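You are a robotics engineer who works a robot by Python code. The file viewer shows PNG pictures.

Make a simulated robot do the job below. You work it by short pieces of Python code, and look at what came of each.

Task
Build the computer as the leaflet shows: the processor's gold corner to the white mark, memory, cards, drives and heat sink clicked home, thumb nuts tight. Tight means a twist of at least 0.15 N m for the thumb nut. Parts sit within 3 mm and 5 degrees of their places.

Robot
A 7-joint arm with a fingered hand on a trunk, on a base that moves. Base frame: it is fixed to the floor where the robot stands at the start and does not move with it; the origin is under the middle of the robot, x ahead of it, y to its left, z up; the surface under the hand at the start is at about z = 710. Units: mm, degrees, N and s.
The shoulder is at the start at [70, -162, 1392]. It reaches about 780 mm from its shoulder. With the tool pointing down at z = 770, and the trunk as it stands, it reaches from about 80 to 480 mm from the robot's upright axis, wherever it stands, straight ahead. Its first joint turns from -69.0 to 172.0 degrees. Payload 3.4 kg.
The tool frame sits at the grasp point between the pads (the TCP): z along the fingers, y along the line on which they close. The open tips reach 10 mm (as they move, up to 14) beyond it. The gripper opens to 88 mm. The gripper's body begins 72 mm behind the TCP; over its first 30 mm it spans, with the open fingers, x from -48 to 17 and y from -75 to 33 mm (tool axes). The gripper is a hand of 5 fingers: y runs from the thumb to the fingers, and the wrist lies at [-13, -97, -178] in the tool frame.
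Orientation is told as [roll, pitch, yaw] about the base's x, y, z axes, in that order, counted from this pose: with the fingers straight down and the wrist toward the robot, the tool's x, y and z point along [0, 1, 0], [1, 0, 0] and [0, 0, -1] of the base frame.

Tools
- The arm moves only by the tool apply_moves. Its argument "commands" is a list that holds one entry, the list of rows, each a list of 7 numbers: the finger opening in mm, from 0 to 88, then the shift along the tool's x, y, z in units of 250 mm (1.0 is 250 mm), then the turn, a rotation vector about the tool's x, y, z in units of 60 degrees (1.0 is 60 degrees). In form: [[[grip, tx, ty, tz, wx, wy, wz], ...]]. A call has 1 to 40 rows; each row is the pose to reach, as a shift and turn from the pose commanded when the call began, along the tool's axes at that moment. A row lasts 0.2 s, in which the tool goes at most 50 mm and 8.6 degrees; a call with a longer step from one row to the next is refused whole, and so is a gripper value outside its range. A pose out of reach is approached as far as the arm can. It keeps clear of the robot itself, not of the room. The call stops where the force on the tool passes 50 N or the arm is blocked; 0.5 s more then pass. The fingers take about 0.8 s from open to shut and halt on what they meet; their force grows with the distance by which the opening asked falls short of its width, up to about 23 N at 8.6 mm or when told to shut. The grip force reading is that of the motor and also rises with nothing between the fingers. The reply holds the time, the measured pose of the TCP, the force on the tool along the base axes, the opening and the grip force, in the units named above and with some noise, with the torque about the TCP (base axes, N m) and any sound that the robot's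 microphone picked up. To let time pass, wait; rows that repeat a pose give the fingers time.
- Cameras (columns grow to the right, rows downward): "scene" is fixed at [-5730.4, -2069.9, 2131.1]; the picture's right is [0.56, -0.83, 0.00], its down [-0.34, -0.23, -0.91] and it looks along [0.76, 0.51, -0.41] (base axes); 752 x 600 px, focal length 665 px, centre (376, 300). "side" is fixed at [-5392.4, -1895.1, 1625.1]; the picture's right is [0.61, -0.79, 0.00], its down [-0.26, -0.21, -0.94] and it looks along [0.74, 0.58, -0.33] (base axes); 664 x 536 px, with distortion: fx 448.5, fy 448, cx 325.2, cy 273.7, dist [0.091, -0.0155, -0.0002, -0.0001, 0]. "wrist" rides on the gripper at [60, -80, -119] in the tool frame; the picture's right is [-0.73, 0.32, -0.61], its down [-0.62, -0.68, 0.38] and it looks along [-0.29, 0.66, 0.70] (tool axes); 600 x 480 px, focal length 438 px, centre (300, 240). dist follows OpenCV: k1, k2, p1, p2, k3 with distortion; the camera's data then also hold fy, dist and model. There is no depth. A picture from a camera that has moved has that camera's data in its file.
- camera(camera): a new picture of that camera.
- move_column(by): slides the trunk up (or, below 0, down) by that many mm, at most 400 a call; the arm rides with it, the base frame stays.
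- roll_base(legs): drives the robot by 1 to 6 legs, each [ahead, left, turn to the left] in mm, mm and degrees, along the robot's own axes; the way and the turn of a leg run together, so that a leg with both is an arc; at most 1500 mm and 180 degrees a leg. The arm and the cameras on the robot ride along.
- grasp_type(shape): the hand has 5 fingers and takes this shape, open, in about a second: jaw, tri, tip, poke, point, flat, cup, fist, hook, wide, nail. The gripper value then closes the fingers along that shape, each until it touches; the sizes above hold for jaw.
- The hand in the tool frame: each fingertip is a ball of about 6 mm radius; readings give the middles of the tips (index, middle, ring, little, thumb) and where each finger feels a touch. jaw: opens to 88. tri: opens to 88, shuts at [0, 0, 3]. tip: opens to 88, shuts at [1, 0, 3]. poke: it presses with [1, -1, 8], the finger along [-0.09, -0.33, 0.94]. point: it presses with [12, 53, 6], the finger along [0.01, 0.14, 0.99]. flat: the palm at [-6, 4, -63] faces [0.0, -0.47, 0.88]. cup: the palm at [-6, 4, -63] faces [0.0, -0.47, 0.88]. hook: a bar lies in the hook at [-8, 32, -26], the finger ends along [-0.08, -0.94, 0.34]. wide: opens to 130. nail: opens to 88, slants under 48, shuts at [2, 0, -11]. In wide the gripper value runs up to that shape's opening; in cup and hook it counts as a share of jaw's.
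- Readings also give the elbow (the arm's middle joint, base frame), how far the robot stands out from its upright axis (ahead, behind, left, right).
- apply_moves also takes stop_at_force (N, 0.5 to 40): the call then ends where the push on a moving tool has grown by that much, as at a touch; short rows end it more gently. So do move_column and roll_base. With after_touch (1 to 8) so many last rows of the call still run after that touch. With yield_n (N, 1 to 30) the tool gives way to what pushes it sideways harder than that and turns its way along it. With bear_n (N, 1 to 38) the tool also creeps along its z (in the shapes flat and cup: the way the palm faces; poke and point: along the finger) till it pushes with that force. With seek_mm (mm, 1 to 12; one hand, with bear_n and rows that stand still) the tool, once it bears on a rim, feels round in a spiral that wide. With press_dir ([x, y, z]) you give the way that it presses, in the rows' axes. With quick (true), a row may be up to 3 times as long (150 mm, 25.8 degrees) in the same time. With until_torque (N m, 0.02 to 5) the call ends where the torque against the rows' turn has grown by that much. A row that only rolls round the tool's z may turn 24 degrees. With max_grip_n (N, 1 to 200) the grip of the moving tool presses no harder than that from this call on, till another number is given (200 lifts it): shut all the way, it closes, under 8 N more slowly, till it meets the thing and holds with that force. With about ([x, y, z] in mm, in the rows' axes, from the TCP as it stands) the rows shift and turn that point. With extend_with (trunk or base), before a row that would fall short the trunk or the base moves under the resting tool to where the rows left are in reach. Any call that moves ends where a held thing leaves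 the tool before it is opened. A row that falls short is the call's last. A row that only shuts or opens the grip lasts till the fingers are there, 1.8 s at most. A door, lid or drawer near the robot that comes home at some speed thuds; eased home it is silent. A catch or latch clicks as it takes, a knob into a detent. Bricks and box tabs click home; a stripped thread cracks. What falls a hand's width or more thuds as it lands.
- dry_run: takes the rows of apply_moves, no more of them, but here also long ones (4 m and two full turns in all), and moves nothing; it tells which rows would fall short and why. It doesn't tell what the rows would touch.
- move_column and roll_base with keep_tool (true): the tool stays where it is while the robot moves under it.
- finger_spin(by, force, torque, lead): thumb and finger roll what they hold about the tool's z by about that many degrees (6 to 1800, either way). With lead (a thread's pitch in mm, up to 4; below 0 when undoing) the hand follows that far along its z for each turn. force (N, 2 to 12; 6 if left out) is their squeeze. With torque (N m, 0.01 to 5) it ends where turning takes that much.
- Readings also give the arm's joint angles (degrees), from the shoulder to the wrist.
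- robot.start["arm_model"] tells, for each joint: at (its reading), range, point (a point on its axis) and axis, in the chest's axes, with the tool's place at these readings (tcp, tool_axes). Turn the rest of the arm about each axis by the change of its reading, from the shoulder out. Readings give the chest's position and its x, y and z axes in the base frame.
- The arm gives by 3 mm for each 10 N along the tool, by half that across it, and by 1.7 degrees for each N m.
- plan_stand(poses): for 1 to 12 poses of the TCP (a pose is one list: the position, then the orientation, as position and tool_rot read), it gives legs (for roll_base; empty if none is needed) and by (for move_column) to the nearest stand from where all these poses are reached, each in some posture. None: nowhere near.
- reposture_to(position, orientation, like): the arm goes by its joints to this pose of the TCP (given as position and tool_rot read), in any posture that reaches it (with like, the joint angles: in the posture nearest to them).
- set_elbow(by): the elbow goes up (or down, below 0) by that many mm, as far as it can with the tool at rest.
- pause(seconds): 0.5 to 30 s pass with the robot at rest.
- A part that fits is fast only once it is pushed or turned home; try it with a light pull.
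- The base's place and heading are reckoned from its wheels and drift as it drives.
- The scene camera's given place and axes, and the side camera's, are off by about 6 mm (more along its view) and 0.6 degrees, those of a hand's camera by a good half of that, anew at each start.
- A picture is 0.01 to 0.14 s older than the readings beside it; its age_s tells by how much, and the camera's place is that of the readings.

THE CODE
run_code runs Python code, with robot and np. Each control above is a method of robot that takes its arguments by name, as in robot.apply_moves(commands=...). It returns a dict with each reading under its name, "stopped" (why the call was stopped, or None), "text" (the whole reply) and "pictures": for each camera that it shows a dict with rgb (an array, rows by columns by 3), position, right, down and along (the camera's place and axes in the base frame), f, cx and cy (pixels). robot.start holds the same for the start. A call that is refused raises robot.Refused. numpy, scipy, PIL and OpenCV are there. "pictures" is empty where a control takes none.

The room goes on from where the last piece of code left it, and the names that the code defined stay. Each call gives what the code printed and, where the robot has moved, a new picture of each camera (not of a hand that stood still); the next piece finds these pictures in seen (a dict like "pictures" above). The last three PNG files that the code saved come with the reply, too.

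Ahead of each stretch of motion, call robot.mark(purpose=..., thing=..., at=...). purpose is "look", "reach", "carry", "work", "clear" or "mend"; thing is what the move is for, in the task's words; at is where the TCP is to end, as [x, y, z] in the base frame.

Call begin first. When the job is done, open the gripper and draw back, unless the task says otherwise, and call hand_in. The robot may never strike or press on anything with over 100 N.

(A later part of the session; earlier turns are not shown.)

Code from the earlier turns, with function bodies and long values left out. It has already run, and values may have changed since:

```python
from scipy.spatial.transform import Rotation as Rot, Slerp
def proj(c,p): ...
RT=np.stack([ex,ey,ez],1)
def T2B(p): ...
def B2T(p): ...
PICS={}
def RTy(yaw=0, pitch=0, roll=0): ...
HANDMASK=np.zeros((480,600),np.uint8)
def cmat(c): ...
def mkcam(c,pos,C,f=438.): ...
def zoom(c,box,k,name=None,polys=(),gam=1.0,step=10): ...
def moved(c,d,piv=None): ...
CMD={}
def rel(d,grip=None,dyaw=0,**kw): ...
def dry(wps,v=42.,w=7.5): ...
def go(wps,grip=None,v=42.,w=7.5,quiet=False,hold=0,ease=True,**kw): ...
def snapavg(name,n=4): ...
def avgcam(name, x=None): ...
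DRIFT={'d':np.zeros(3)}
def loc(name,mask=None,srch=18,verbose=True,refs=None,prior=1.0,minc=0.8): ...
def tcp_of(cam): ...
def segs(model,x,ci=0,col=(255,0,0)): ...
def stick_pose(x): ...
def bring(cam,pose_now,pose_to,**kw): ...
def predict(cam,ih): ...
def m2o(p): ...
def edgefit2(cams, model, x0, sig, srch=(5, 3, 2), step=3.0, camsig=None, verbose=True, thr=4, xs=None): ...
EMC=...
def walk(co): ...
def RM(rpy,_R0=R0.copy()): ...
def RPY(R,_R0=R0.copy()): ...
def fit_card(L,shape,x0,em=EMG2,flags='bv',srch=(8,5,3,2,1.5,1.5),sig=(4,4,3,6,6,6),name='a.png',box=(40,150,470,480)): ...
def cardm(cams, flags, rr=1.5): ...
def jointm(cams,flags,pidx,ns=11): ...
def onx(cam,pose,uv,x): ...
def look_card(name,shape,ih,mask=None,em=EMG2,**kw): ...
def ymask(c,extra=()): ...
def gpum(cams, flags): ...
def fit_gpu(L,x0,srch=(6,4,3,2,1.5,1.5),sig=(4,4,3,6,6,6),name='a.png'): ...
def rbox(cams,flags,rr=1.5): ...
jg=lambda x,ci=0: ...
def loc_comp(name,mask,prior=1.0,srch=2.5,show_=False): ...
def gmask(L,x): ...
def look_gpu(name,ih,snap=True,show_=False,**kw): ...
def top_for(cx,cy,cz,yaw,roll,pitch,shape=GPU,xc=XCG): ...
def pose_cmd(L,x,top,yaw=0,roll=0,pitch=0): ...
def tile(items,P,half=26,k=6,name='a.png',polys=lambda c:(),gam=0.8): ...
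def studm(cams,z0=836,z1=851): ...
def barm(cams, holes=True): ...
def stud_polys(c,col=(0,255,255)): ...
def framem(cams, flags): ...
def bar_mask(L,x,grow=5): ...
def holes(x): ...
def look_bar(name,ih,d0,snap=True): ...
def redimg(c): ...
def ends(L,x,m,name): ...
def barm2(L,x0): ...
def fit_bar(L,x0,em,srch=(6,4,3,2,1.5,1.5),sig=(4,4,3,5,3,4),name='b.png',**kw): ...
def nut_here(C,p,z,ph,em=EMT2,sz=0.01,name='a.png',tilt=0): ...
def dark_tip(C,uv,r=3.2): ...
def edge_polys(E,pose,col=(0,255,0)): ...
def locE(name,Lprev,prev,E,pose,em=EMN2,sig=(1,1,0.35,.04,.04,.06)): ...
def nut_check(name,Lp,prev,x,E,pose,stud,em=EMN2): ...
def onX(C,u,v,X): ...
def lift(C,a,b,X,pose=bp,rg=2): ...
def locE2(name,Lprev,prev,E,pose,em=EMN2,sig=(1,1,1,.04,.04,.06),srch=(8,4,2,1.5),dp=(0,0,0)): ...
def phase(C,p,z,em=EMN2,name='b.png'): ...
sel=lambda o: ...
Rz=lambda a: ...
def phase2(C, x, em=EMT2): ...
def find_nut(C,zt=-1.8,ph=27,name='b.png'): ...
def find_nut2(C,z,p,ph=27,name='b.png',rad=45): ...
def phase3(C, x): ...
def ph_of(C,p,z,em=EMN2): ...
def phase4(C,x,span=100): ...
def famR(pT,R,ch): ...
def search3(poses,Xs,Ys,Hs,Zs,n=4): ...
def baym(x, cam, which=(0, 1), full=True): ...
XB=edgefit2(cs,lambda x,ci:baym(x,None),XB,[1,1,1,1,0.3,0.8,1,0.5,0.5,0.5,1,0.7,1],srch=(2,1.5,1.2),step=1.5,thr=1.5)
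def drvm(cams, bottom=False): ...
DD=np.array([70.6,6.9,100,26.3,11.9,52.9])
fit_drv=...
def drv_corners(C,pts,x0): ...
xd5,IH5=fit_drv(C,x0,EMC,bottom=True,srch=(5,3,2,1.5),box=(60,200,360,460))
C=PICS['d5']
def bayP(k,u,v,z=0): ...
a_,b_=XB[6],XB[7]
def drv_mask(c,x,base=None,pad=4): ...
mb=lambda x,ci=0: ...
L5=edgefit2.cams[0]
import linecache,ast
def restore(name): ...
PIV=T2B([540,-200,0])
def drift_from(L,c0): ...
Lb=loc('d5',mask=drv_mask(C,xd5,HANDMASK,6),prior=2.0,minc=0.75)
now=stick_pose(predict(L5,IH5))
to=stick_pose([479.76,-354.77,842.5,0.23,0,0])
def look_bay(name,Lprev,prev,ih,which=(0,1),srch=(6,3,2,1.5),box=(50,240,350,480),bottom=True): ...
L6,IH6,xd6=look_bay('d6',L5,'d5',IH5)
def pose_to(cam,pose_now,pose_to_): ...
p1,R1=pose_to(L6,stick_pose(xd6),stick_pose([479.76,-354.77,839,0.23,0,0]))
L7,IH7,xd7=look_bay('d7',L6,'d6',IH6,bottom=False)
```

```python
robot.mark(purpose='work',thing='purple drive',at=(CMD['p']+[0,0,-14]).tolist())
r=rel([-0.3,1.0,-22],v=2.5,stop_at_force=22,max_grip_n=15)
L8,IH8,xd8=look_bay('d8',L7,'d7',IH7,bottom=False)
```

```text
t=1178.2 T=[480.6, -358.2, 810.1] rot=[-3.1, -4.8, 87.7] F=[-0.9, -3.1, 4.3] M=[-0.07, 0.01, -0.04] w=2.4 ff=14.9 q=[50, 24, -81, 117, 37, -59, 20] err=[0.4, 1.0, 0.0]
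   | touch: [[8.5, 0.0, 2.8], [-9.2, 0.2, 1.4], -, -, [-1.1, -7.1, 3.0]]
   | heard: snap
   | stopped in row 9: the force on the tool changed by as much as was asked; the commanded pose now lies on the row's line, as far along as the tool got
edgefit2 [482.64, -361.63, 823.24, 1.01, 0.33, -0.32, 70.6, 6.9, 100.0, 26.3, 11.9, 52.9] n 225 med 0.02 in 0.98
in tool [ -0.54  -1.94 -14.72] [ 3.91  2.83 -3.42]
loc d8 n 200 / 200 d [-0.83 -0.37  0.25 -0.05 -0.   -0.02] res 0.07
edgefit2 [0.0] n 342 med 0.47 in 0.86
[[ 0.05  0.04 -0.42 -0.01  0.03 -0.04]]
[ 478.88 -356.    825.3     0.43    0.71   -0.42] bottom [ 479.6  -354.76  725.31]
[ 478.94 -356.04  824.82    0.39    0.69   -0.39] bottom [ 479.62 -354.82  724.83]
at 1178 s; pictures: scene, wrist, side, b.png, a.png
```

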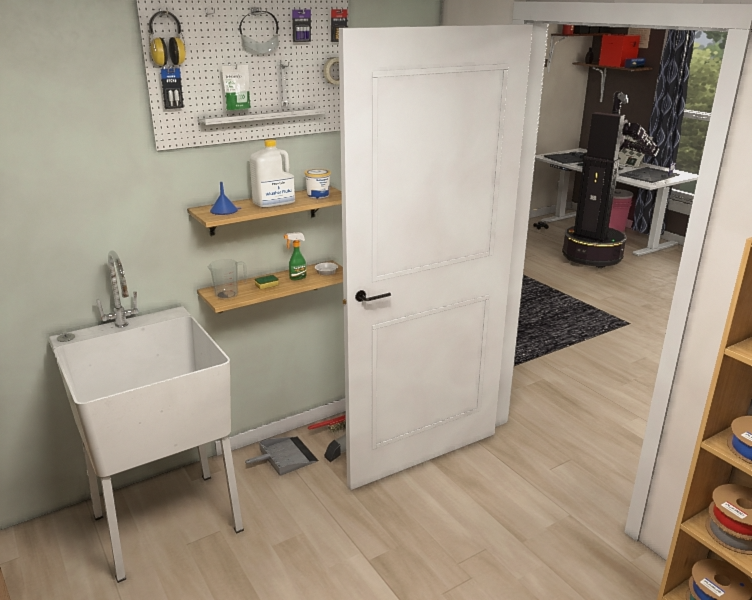

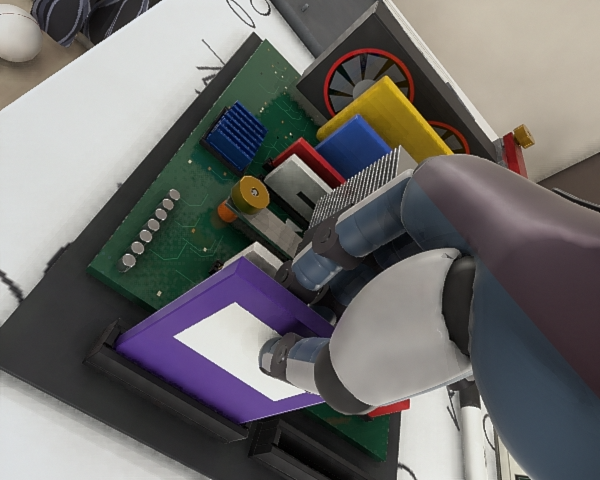

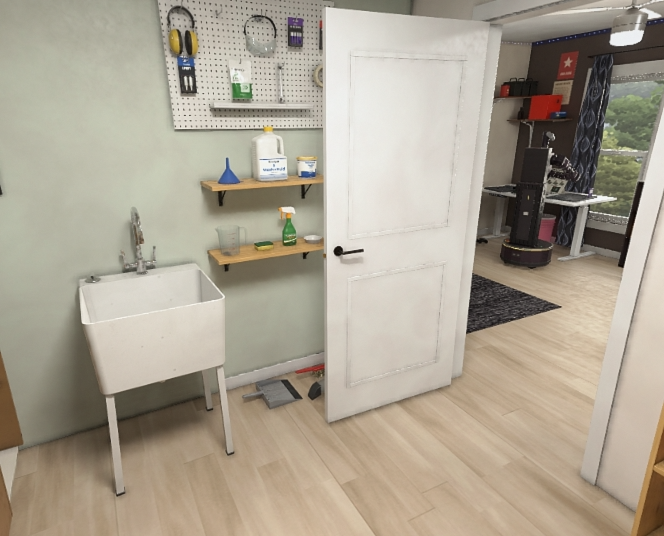

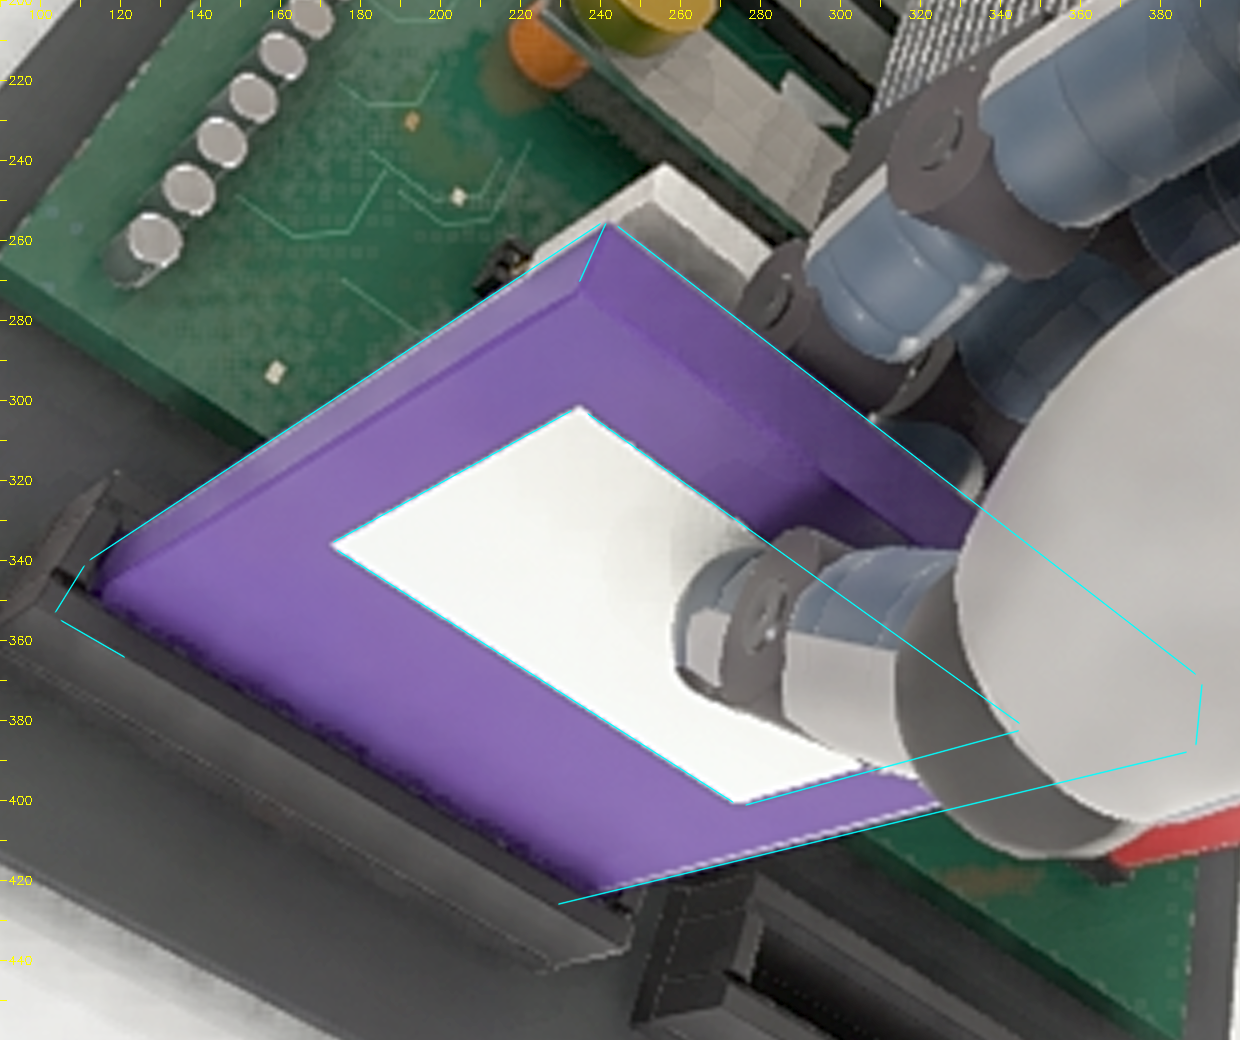

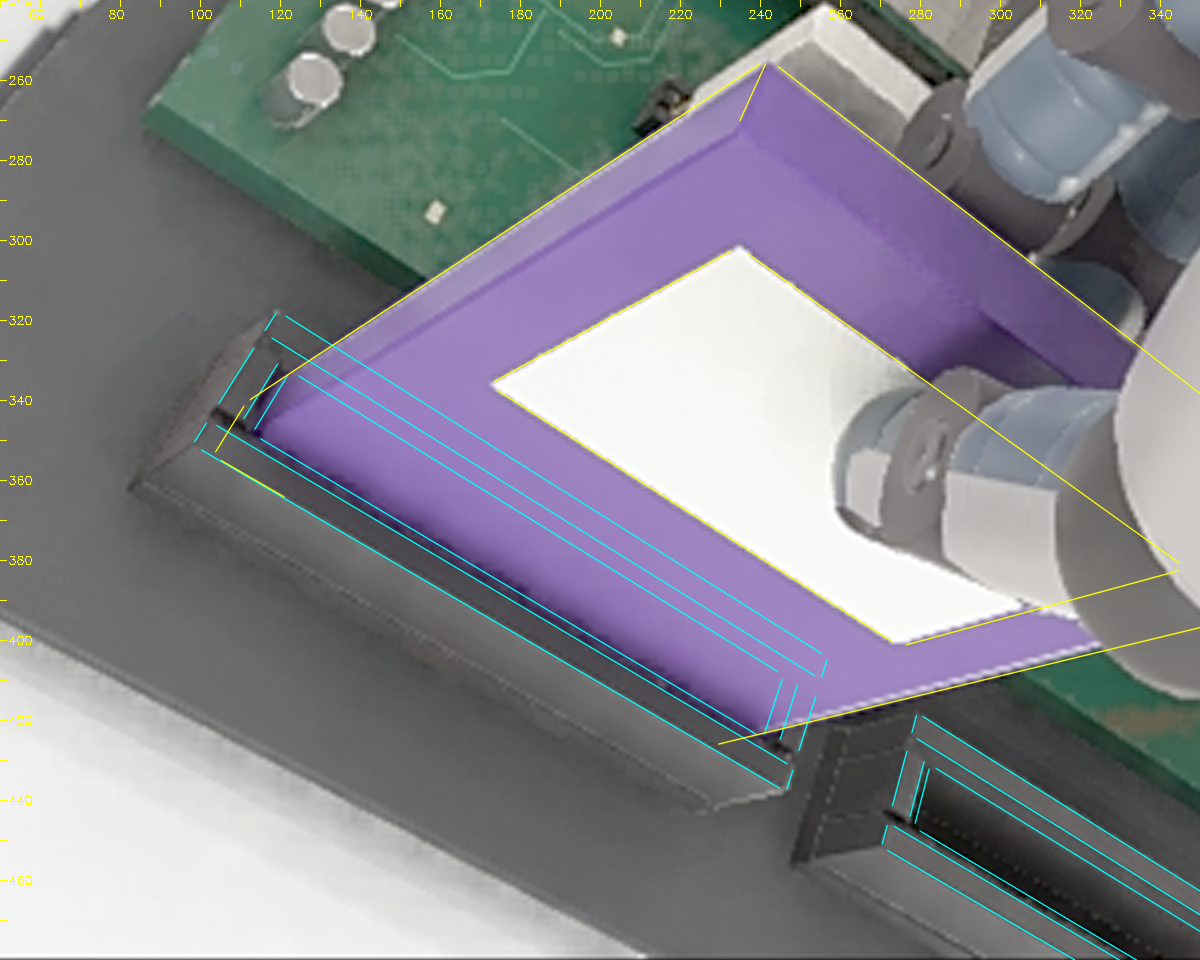

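```python
r=rel([0,-0.7,5],v=2.5,hold=2,max_grip_n=15)
C=snapavg('d9'); 
L9,IH9,xd9=look_bay('d9',L8,'d8',IH8,bottom=False)
```

```text
t=1179.5 T=[480.1, -359.7, 811.6] rot=[-3.1, -4.7, 87.7] F=[-1.6, 0.2, -4.7] M=[0.02, -0.05, -0.04] w=1.6 ff=14.8 q=[50, 24, -81, 117, 37, -60, 20] err=[-0.2, 0.3, -3.5]
   | mean force: [-0.62, 1.4, -4.67]
   | touch: [[8.0, 0.4, 3.4], [-8.4, 1.3, 3.1], -, -, [0.5, -4.3, 3.4]]
edgefit2 [481.91, -360.79, 823.18, 1.18, 0.48, -0.31, 70.6, 6.9, 100.0, 26.3, 11.9, 52.9] n 222 med 0.03 in 0.97
in tool [ -0.21  -1.36 -13.95] [ 3.76  2.82 -3.56]
loc d9 n 200 / 200 d [ 1.31 -0.13 -0.28  0.01  0.17  0.01] res 0.07
edgefit2 [0.0] n 348 med 0.27 in 0.86
[[-0.12 -0.3   0.03 -0.   -0.   -0.02]]
[ 479.23 -355.99  825.      0.55    0.87   -0.26] bottom [ 479.67 -354.47  725.01]
[ 479.15 -356.33  825.02    0.53    0.87   -0.26] bottom [ 479.59 -354.81  725.03]
at 1180 s; pictures: scene, wrist, side, b.png, a.png
```

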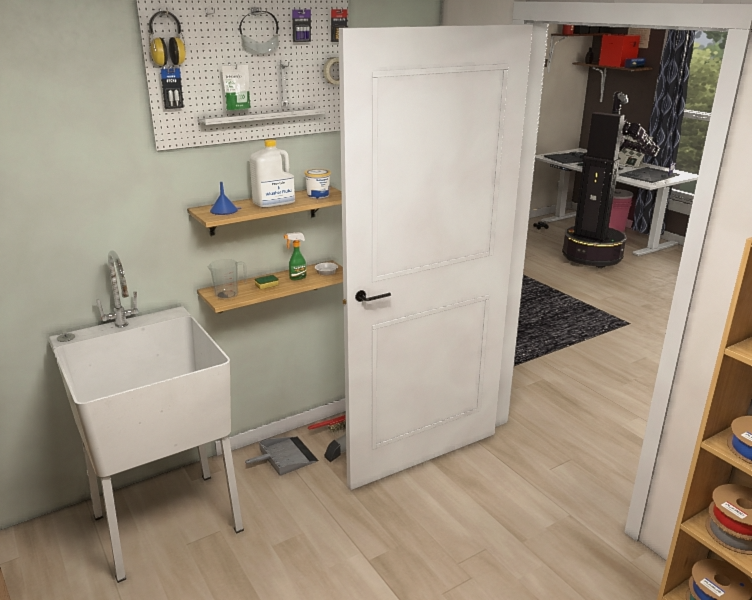

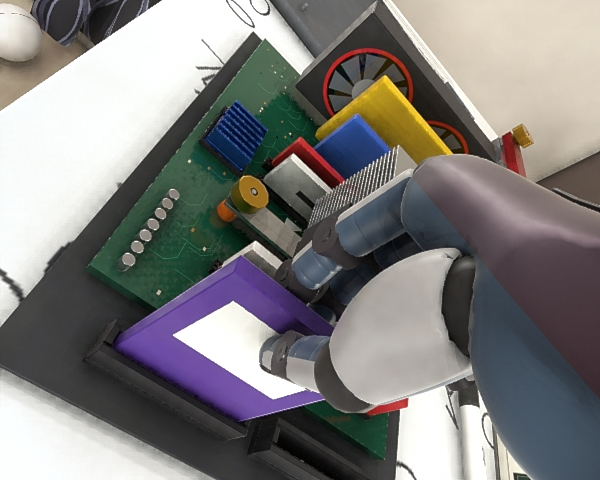

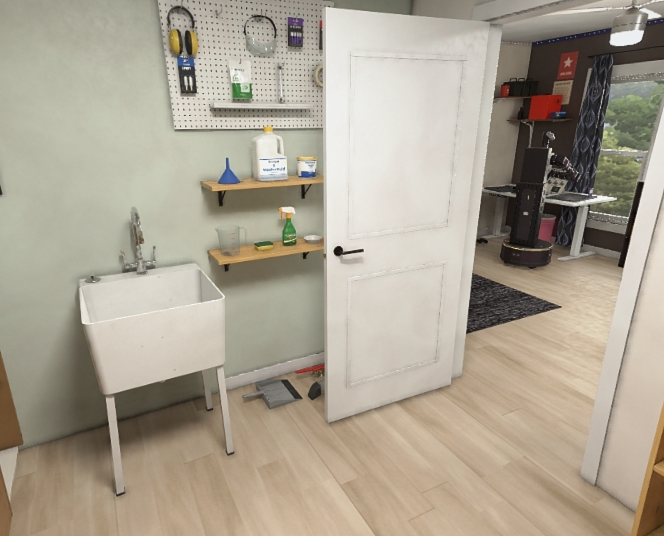

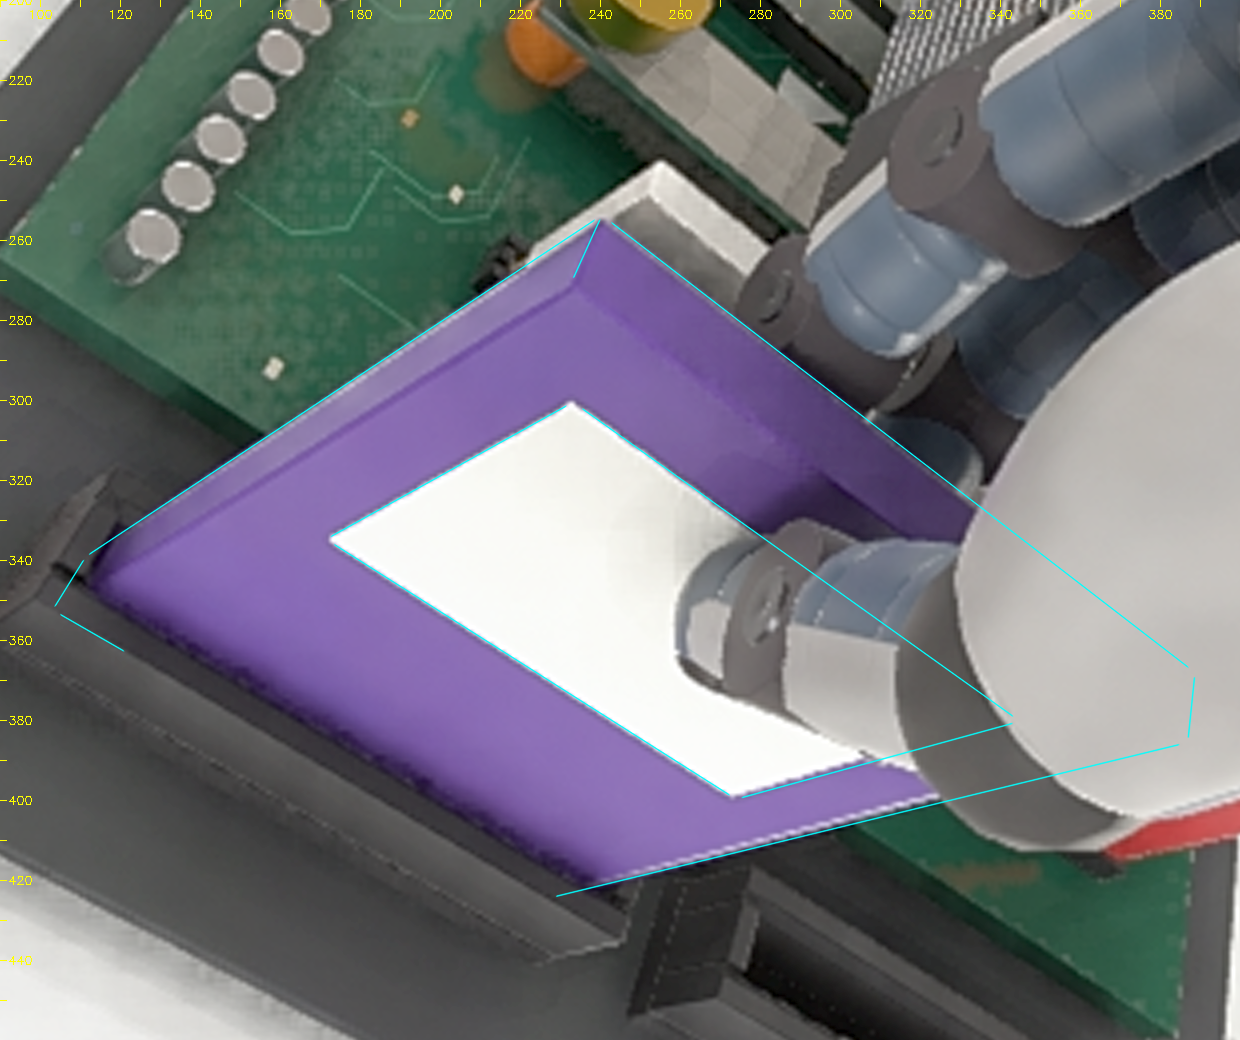

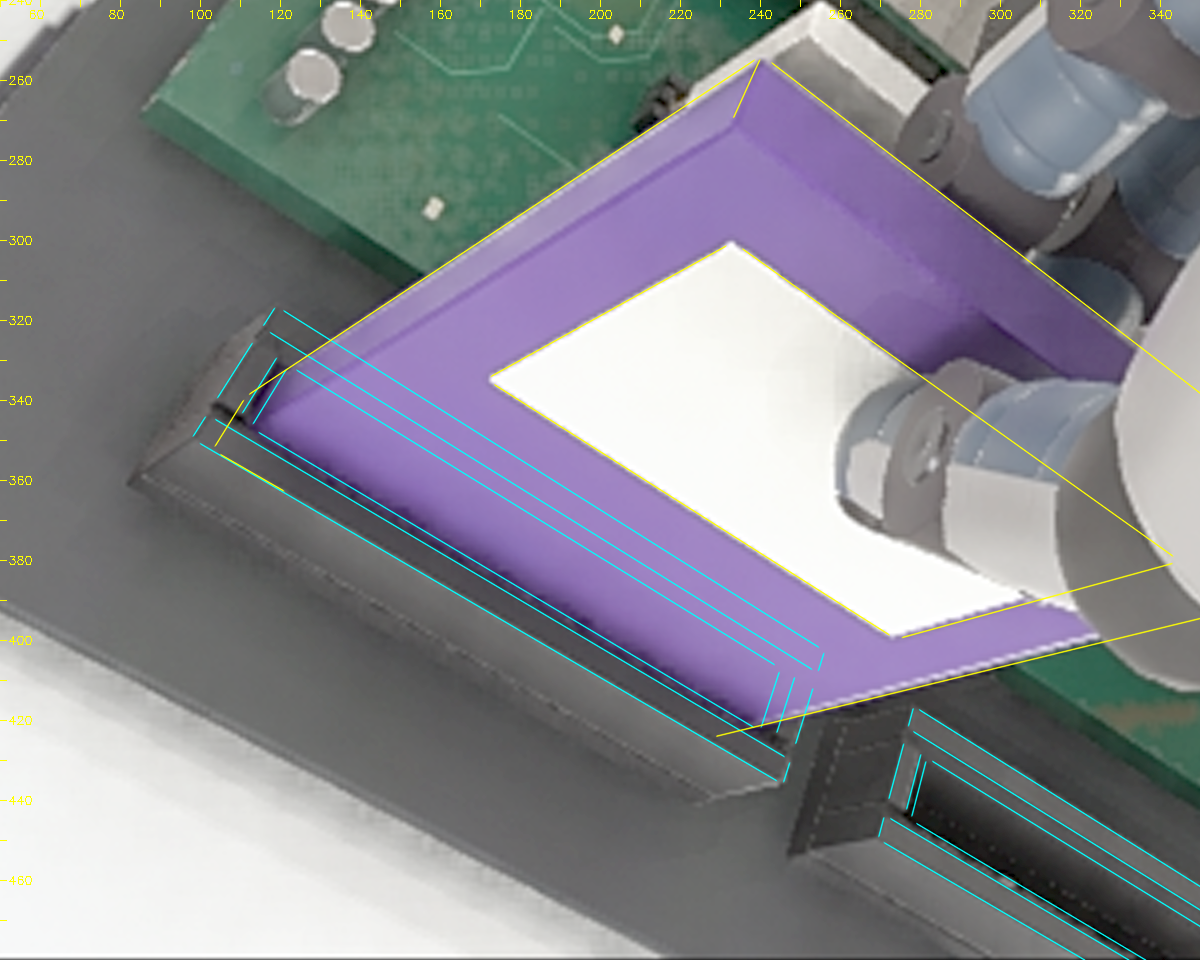

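```python
w_,l_=XB[9],XB[10]
pl=[]
for dz,col in((-11.5,(255,255,0)),(-20,(255,0,255))):
    pl+=[([bayP(0,-l_,w_,dz),bayP(0,l_,w_,dz)],col),([bayP(0,l_,-w_,dz),bayP(0,l_,w_,dz)],col)]
pl+=[([bayP(0,-a_,-b_,0),bayP(0,-a_,-b_,-20)],(0,255,255))]
zoom(L5,(40,345,240,465),6,'a.png',gam=0.4)
zoom(L5,(40,345,240,465),6,'b.png',gam=0.4,polys=pl)
for dz in (-10,-14,-16,-18,-20,-22): print(dz,proj(L5,bayP(0,-a_,-b_,dz)).round(1),proj(L5,bayP(0,a_,-b_,dz)).round(1),proj(L5,bayP(0,l_,w_,dz)).round(1))
```

```text
-10 [ 53.  386.8] [191.  451.6] [192.2 425.4]
-14 [ 50.4 388.4] [187.3 452.3] [188.5 426.4]
-16 [ 49.1 389.2] [185.4 452.7] [186.7 426.9]
-18 [ 47.8 390. ] [183.6 453. ] [185.  427.3]
-20 [ 46.5 390.8] [181.8 453.4] [183.2 427.8]
-22 [ 45.2 391.5] [180.  453.7] [181.5 428.3]
at 1180 s; pictures: a.png, b.png
```

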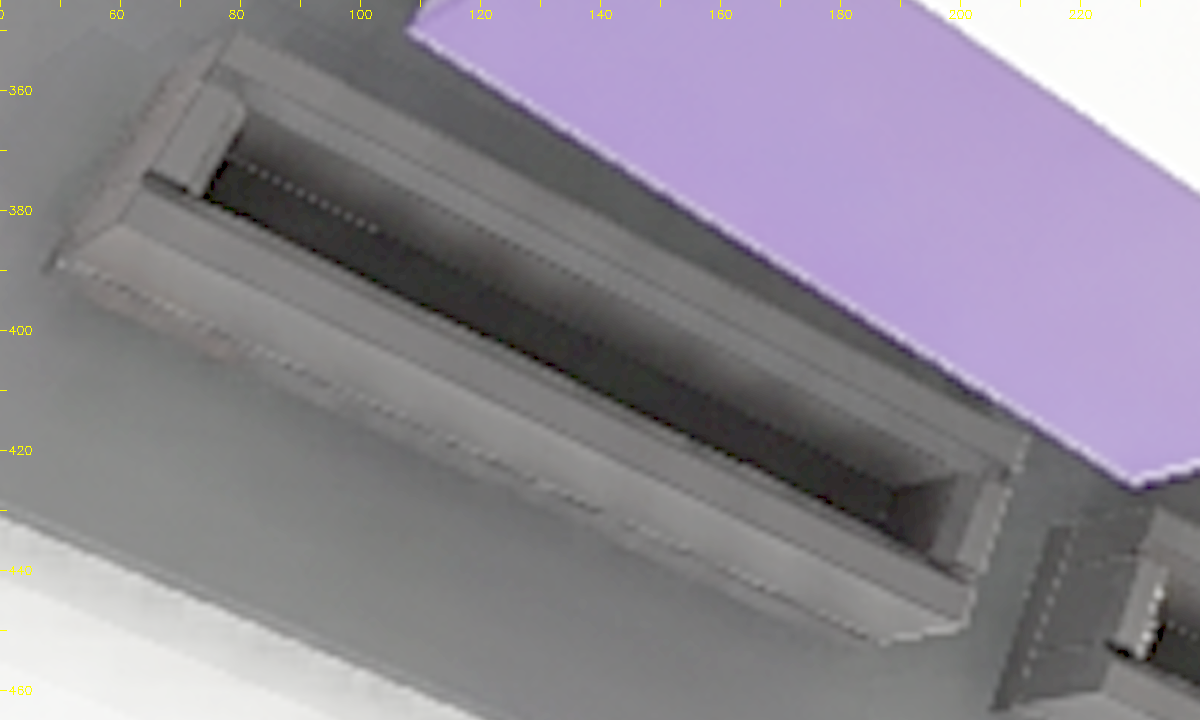

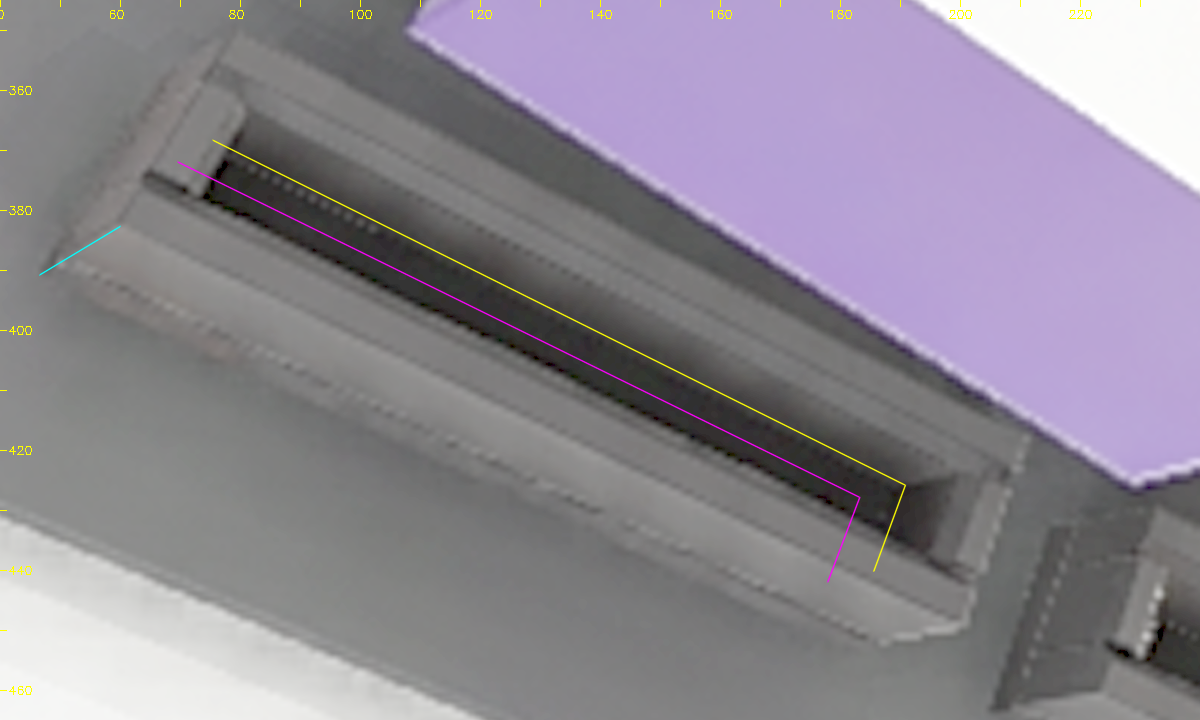

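```python
cs=[]
for n in ('d1','d2','d3','d4'):
    c=avgcam(n) if n in PICS else None
    print(n,B2T(PICS[n]['tcp']).round(1)); cs.append(dict(c,emask=EMC))
x0=np.r_[819,-739.7,813,5.9,0,0,DD]
m=drvm(cs[:3],False)
xe=edgefit2(cs[:3],m,x0,[4,4,1,2,0.3,0.3]+[0]*6,srch=(6,3,2,1.5),step=2)
zoom(cs[0],(150,240,600,480),2.5,'a.png',gam=0.7,polys=segs(m,xe,0,(0,255,255)))
zoom(cs[2],(150,240,600,480),2.5,'b.png',gam=0.7,polys=segs(m,xe,2,(0,255,255)))
for lean in (-14,-18,-22):
    Re=RTy(xe[3]+90,0,lean); pg=T2B([xe[0],xe[1],803]); 
    print(lean); r=dry([(CMD['p']+[0,0,35],CMD['R']),(pg+[0,0,45],Re),(pg,Re),(pg+[0,0,45],Re),(T2B([575.5,-358,860]),RTy(90,0,lean)),(T2B([575.5,-358,800]),RTy(90,0,lean))],v=200,w=40)
```

```text
d1 [ 712.6 -770.9  934.4]
d2 [ 713.6 -770.8  854. ]
d3 [ 713.4 -749.8  802.4]
d4 [ 713.5 -750.7  839. ]
edgefit2 [824.35, -738.51, 813.67, 5.8, 0.03, -0.03, 70.6, 6.9, 100.0, 26.3, 11.9, 52.9] n 369 med 0.24 in 0.93
Traceback (most recent call last):
  File "code446", line 8, in <module>
    zoom(cs[0],(150,240,600,480),2.5,'a.png',gam=0.7,polys=segs(m,xe,0,(0,255,255)))
    ~~~~^^^^^^^^^^^^^^^^^^^^^^^^^^^^^^^^^^^^^^^^^^^^^^^^^^^^^^^^^^^^^^^^^^^^^^^^^^^^
  File "code23", line 5, in zoom
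    im=cv2.warpAffine(c['rgb'],Mx,((x1-x0)*k,(y1-y0)*k),flags=cv2.INTER_CUBIC)
cv2.error: OpenCV(4.12.0) :-1: error: (-5:Bad argument) in function 'warpAffine'
> Overload resolution failed:
>  - Can't parse 'dsize'. Sequence item with index 0 has a wrong type
>  - Can't parse 'dsize'. Sequence item with index 0 has a wrong type
at 1180 s; pictures: none, as the robot has not moved
```

```python
zoom(cs[0],(150,240,600,480),3,'a.png',gam=0.7,polys=segs(m,xe,0,(0,255,255)))
zoom(cs[2],(150,240,600,480),3,'b.png',gam=0.7,polys=segs(m,xe,2,(0,255,255)))
for lean in (-16,-20,-24):
    Re=RTy(xe[3]+90,0,lean); pg=T2B([xe[0],xe[1],803]); 
    print(lean); r=dry([(CMD['p']+[0,0,35],CMD['R']),(pg+[0,0,45],Re),(pg,Re),(pg+[0,0,45],Re),(T2B([575.5,-358,860]),RTy(90,0,lean)),(T2B([575.5,-358,800]),RTy(90,0,lean))],v=60,w=20)
```

```text
-16
every row is in reach

-20
every row is in reach

-24
every row is in reach
at 1180 s; pictures: scene, wrist, side, a.png, b.png
```

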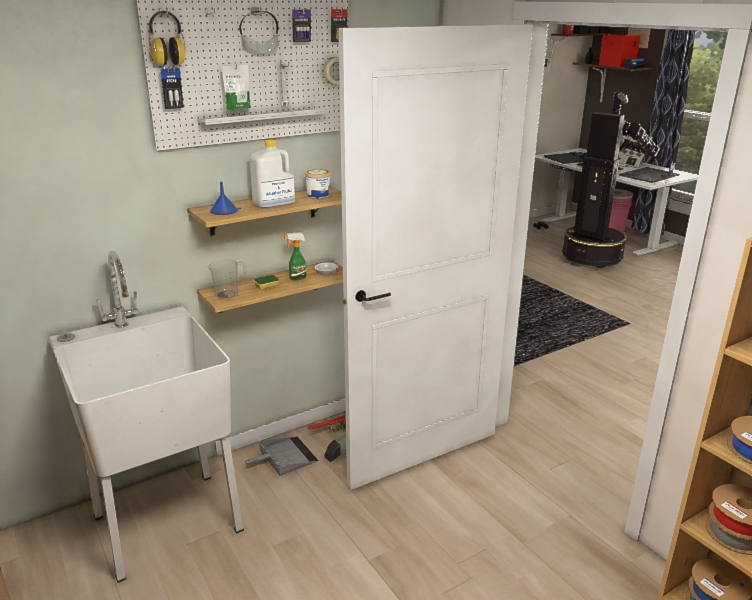

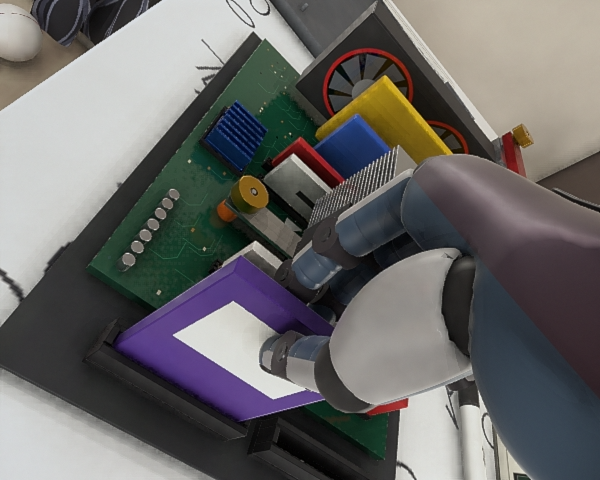

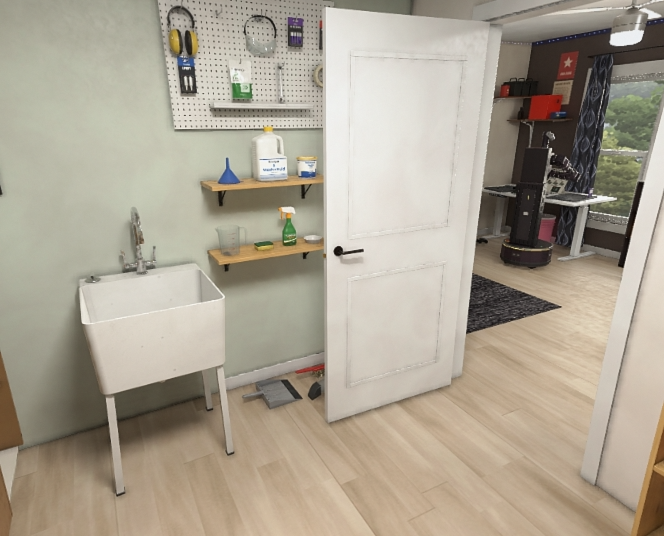

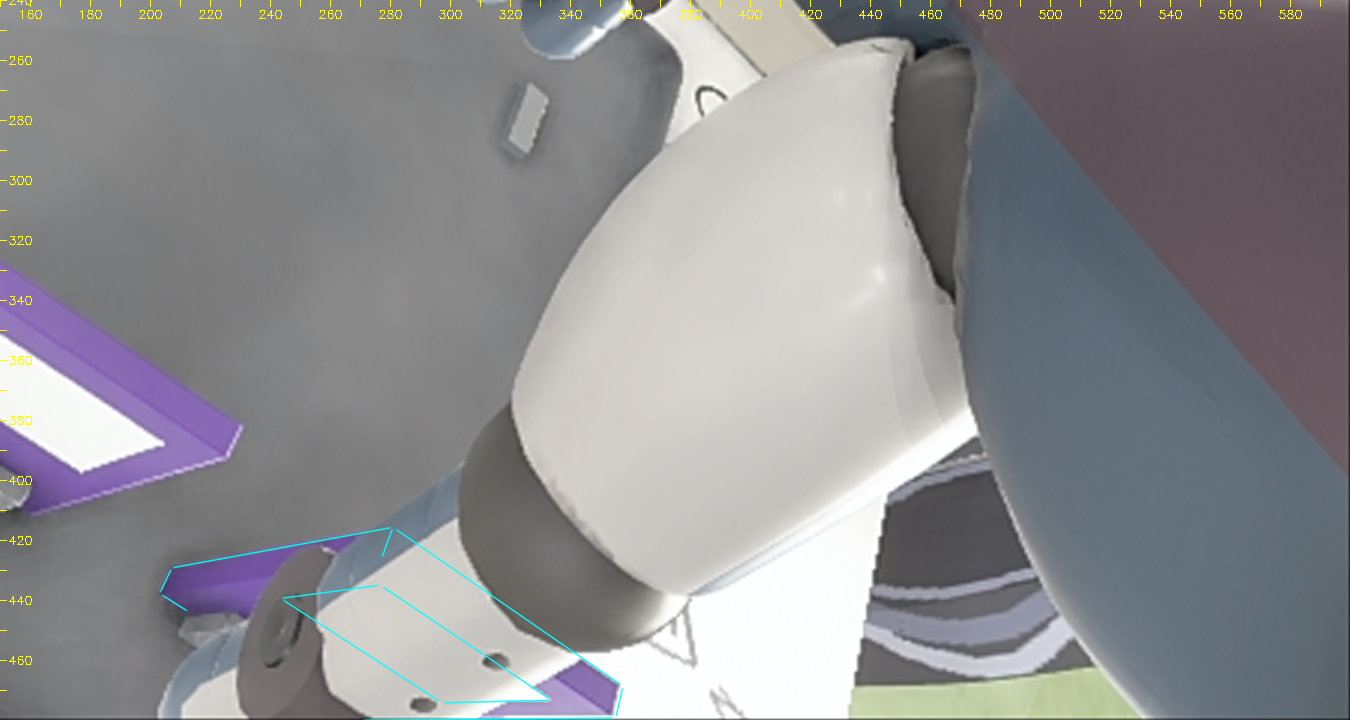

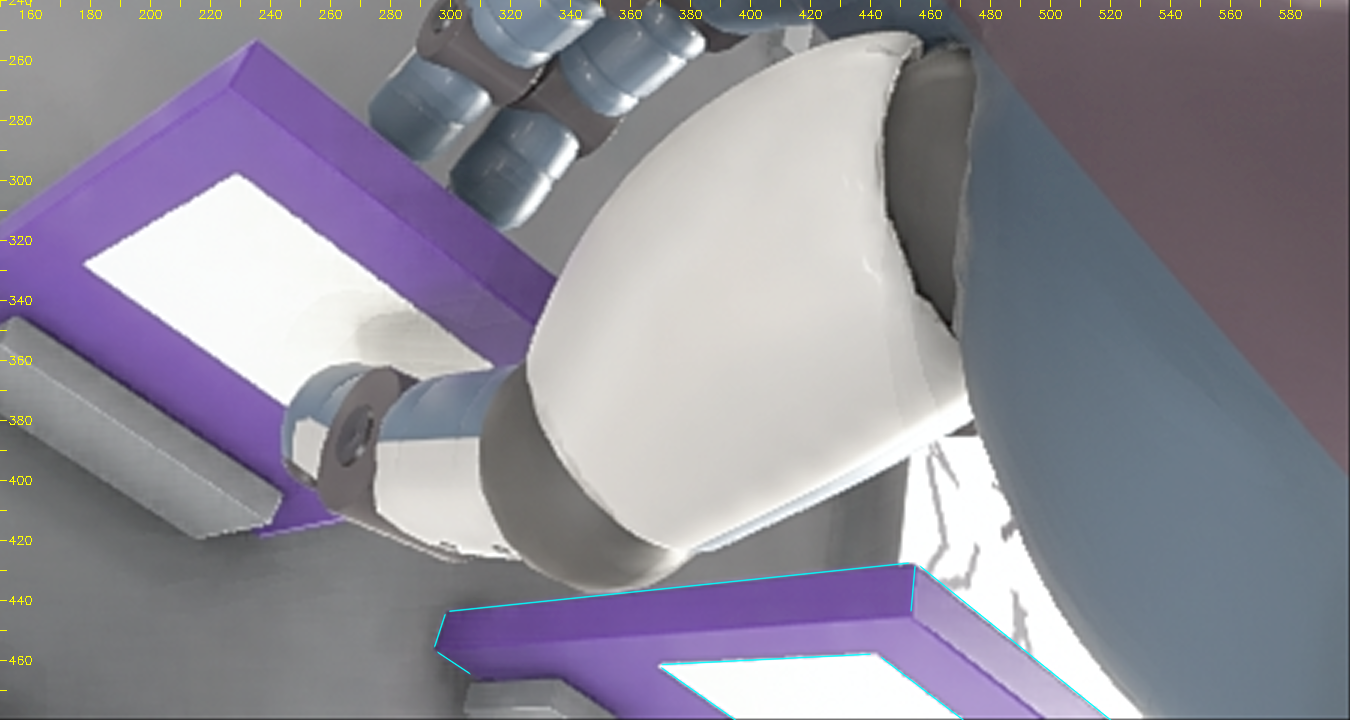

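```python
robot.mark(purpose='clear',thing='purple drive',at=(CMD['p']+[0,0,40]).tolist())
r=go([(CMD['p']+[0,0,-3],CMD['R'],26)],hold=1,max_grip_n=200)
Re=RTy(xe[3]+90,0,-18); pg=T2B([xe[0],xe[1],803])
robot.mark(purpose='reach',thing='second purple drive',at=pg.tolist())
p0=CMD['p'].copy()
r=go([(p0+[0,0,38],CMD['R']),(p0+T2B([25,-30,62]),CMD['R']),(pg+T2B([-25,20,70]),Re),(pg+[0,0,36],Re)],v=40)
C=snapavg('e1')
xe1,IHe1=fit_drv(C,xe,EMC,bottom=False,srch=(10,6,3,2,1.5),box=(60,200,400,480),sig=(4,4,2,1.5,1,1))
```

```text
t=1181.0 T=[480.9, -360.5, 809.4] rot=[-3.1, -4.7, 87.7] F=[-0.4, 0.7, -0.5] M=[-0.01, -0.01, 0.02] w=25.8 ff=0.1 q=[50, 25, -81, 117, 37, -59, 20] err=[0.7, -0.5, -2.7]
t=1185.2 T=[824.2, -741.1, 836.3] rot=[-17.8, 0.0, 95.7] F=[0.0, 0.0, 0.0] M=[-0.01, -0.0, -0.01] w=25.8 ff=0.1 q=[61, 51, -61, 46, 113, -67, -103] err=[-0.1, -2.6, -2.7]
edgefit2 [827.04, -739.78, 812.46, 5.93, -0.34, 0.07, 70.6, 6.9, 100.0, 26.3, 11.9, 52.9] n 350 med 0.24 in 0.99
in tool [ 7.71  0.11 21.86] [-0.03 17.85 -0.2 ]
at 1185 s; pictures: scene, wrist, side, a.png
```

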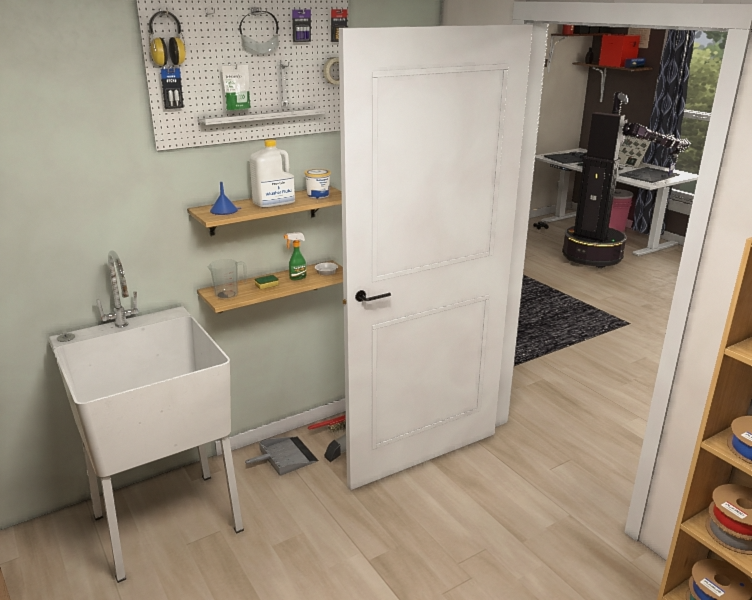

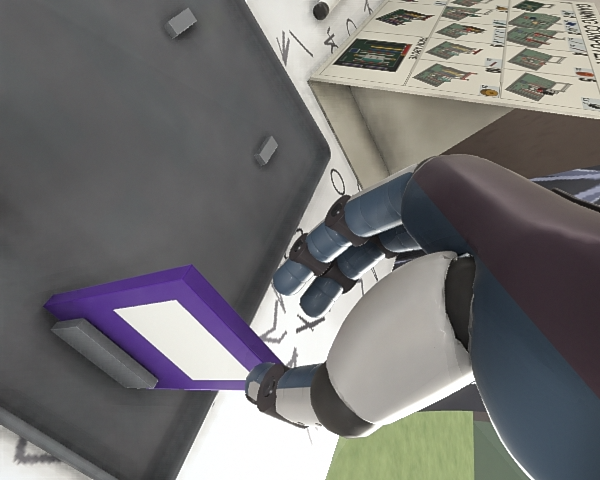

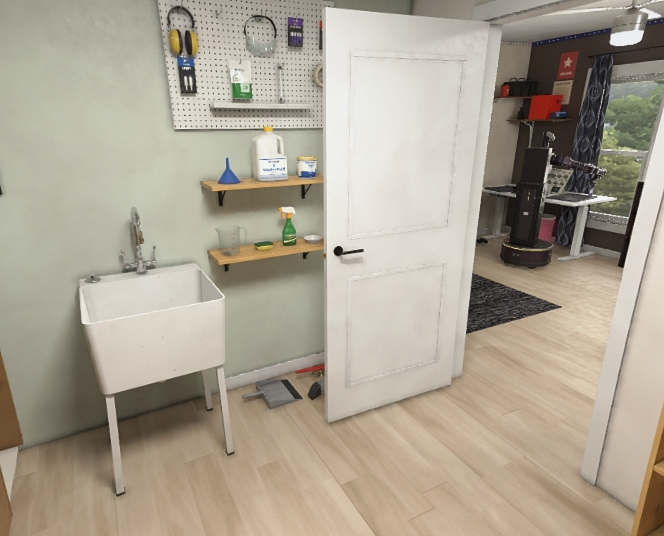

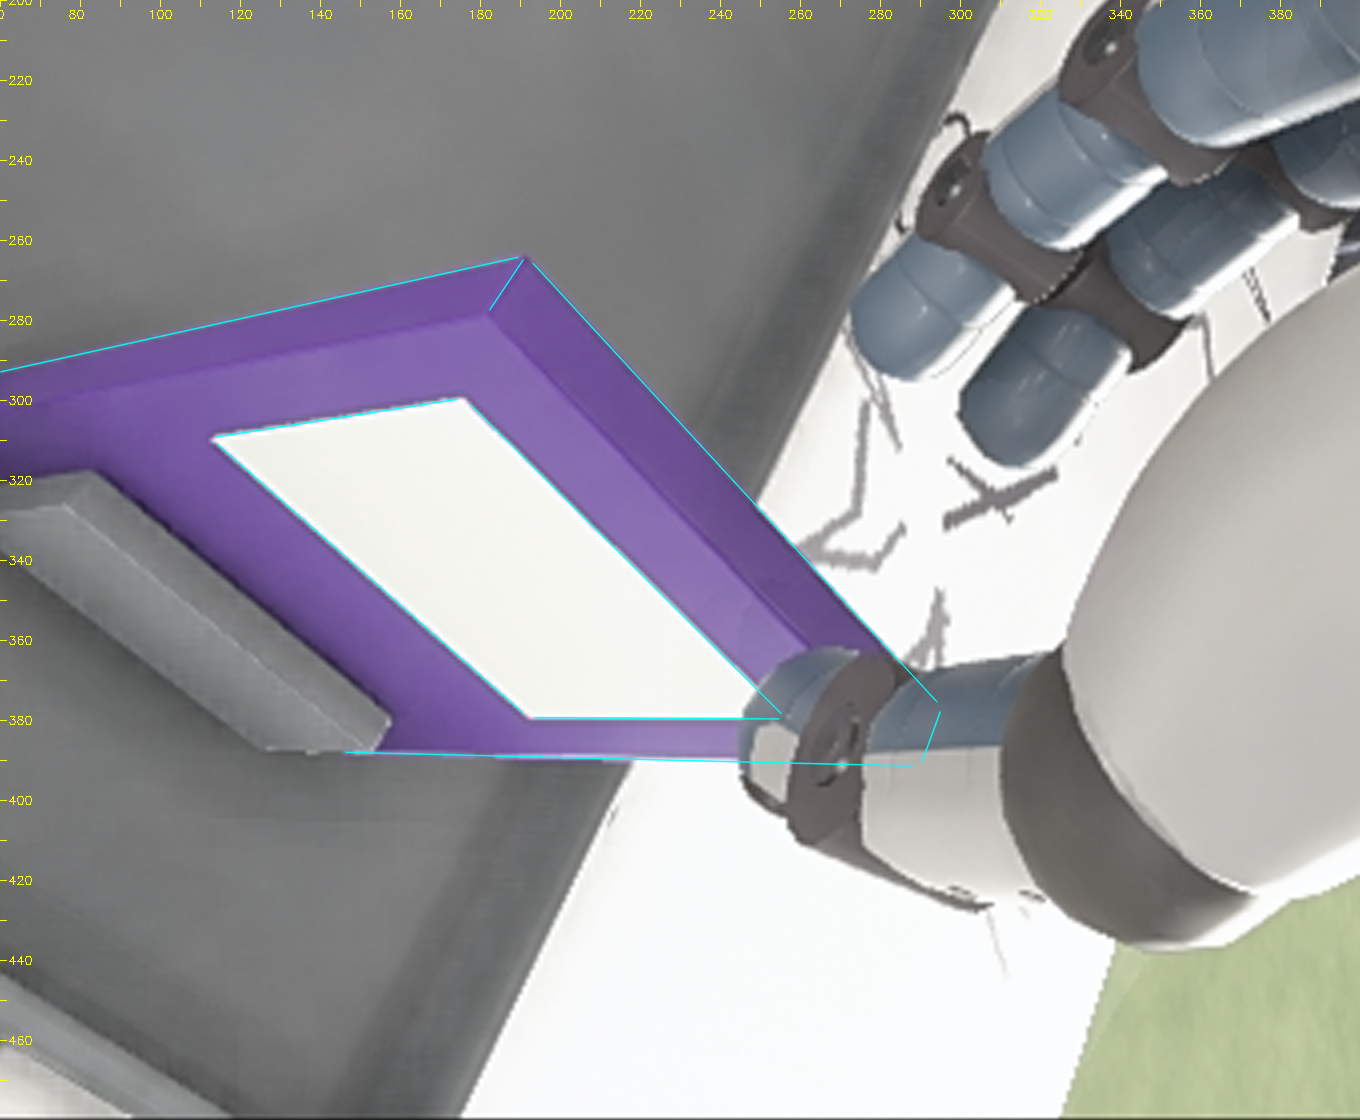

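```python
pa,Ra=tcp_of(C); d=np.array(xe1[:3])-B2T(pa); print(d)
r=rel([d[0]-0.7,d[1],d[2]-10.5],v=14)
C=snapavg('e2')
xe2,IHe2=fit_drv(C,xe1,EMC,bottom=False,srch=(8,5,3,2,1.5),box=(60,200,400,480),sig=(4,4,2,1.5,1,1))
pa,Ra=tcp_of(C); print(np.array(xe2[:3])-B2T(pa))
```

```text
[ -0.66401907  -0.09210507 -23.16928629]
t=1186.7 T=[822.6, -739.7, 801.2] rot=[-17.8, 0.0, 95.7] F=[1.0, 0.3, 0.0] M=[-0.01, -0.01, 0.02] w=25.8 ff=0.0 q=[58, 48, -60, 40, 113, -66, -109] err=[-0.4, -1.1, -4.1]
edgefit2 [827.42, -737.93, 811.18, 5.97, -0.59, 0.21, 70.6, 6.9, 100.0, 26.3, 11.9, 52.9] n 276 med 0.04 in 0.99
in tool [-4.1   0.76 -9.75] [ 0.15 17.98 -0.32]
[ 0.84021694  0.92134388 10.52562888]
at 1187 s; pictures: scene, wrist, side, a.png
```

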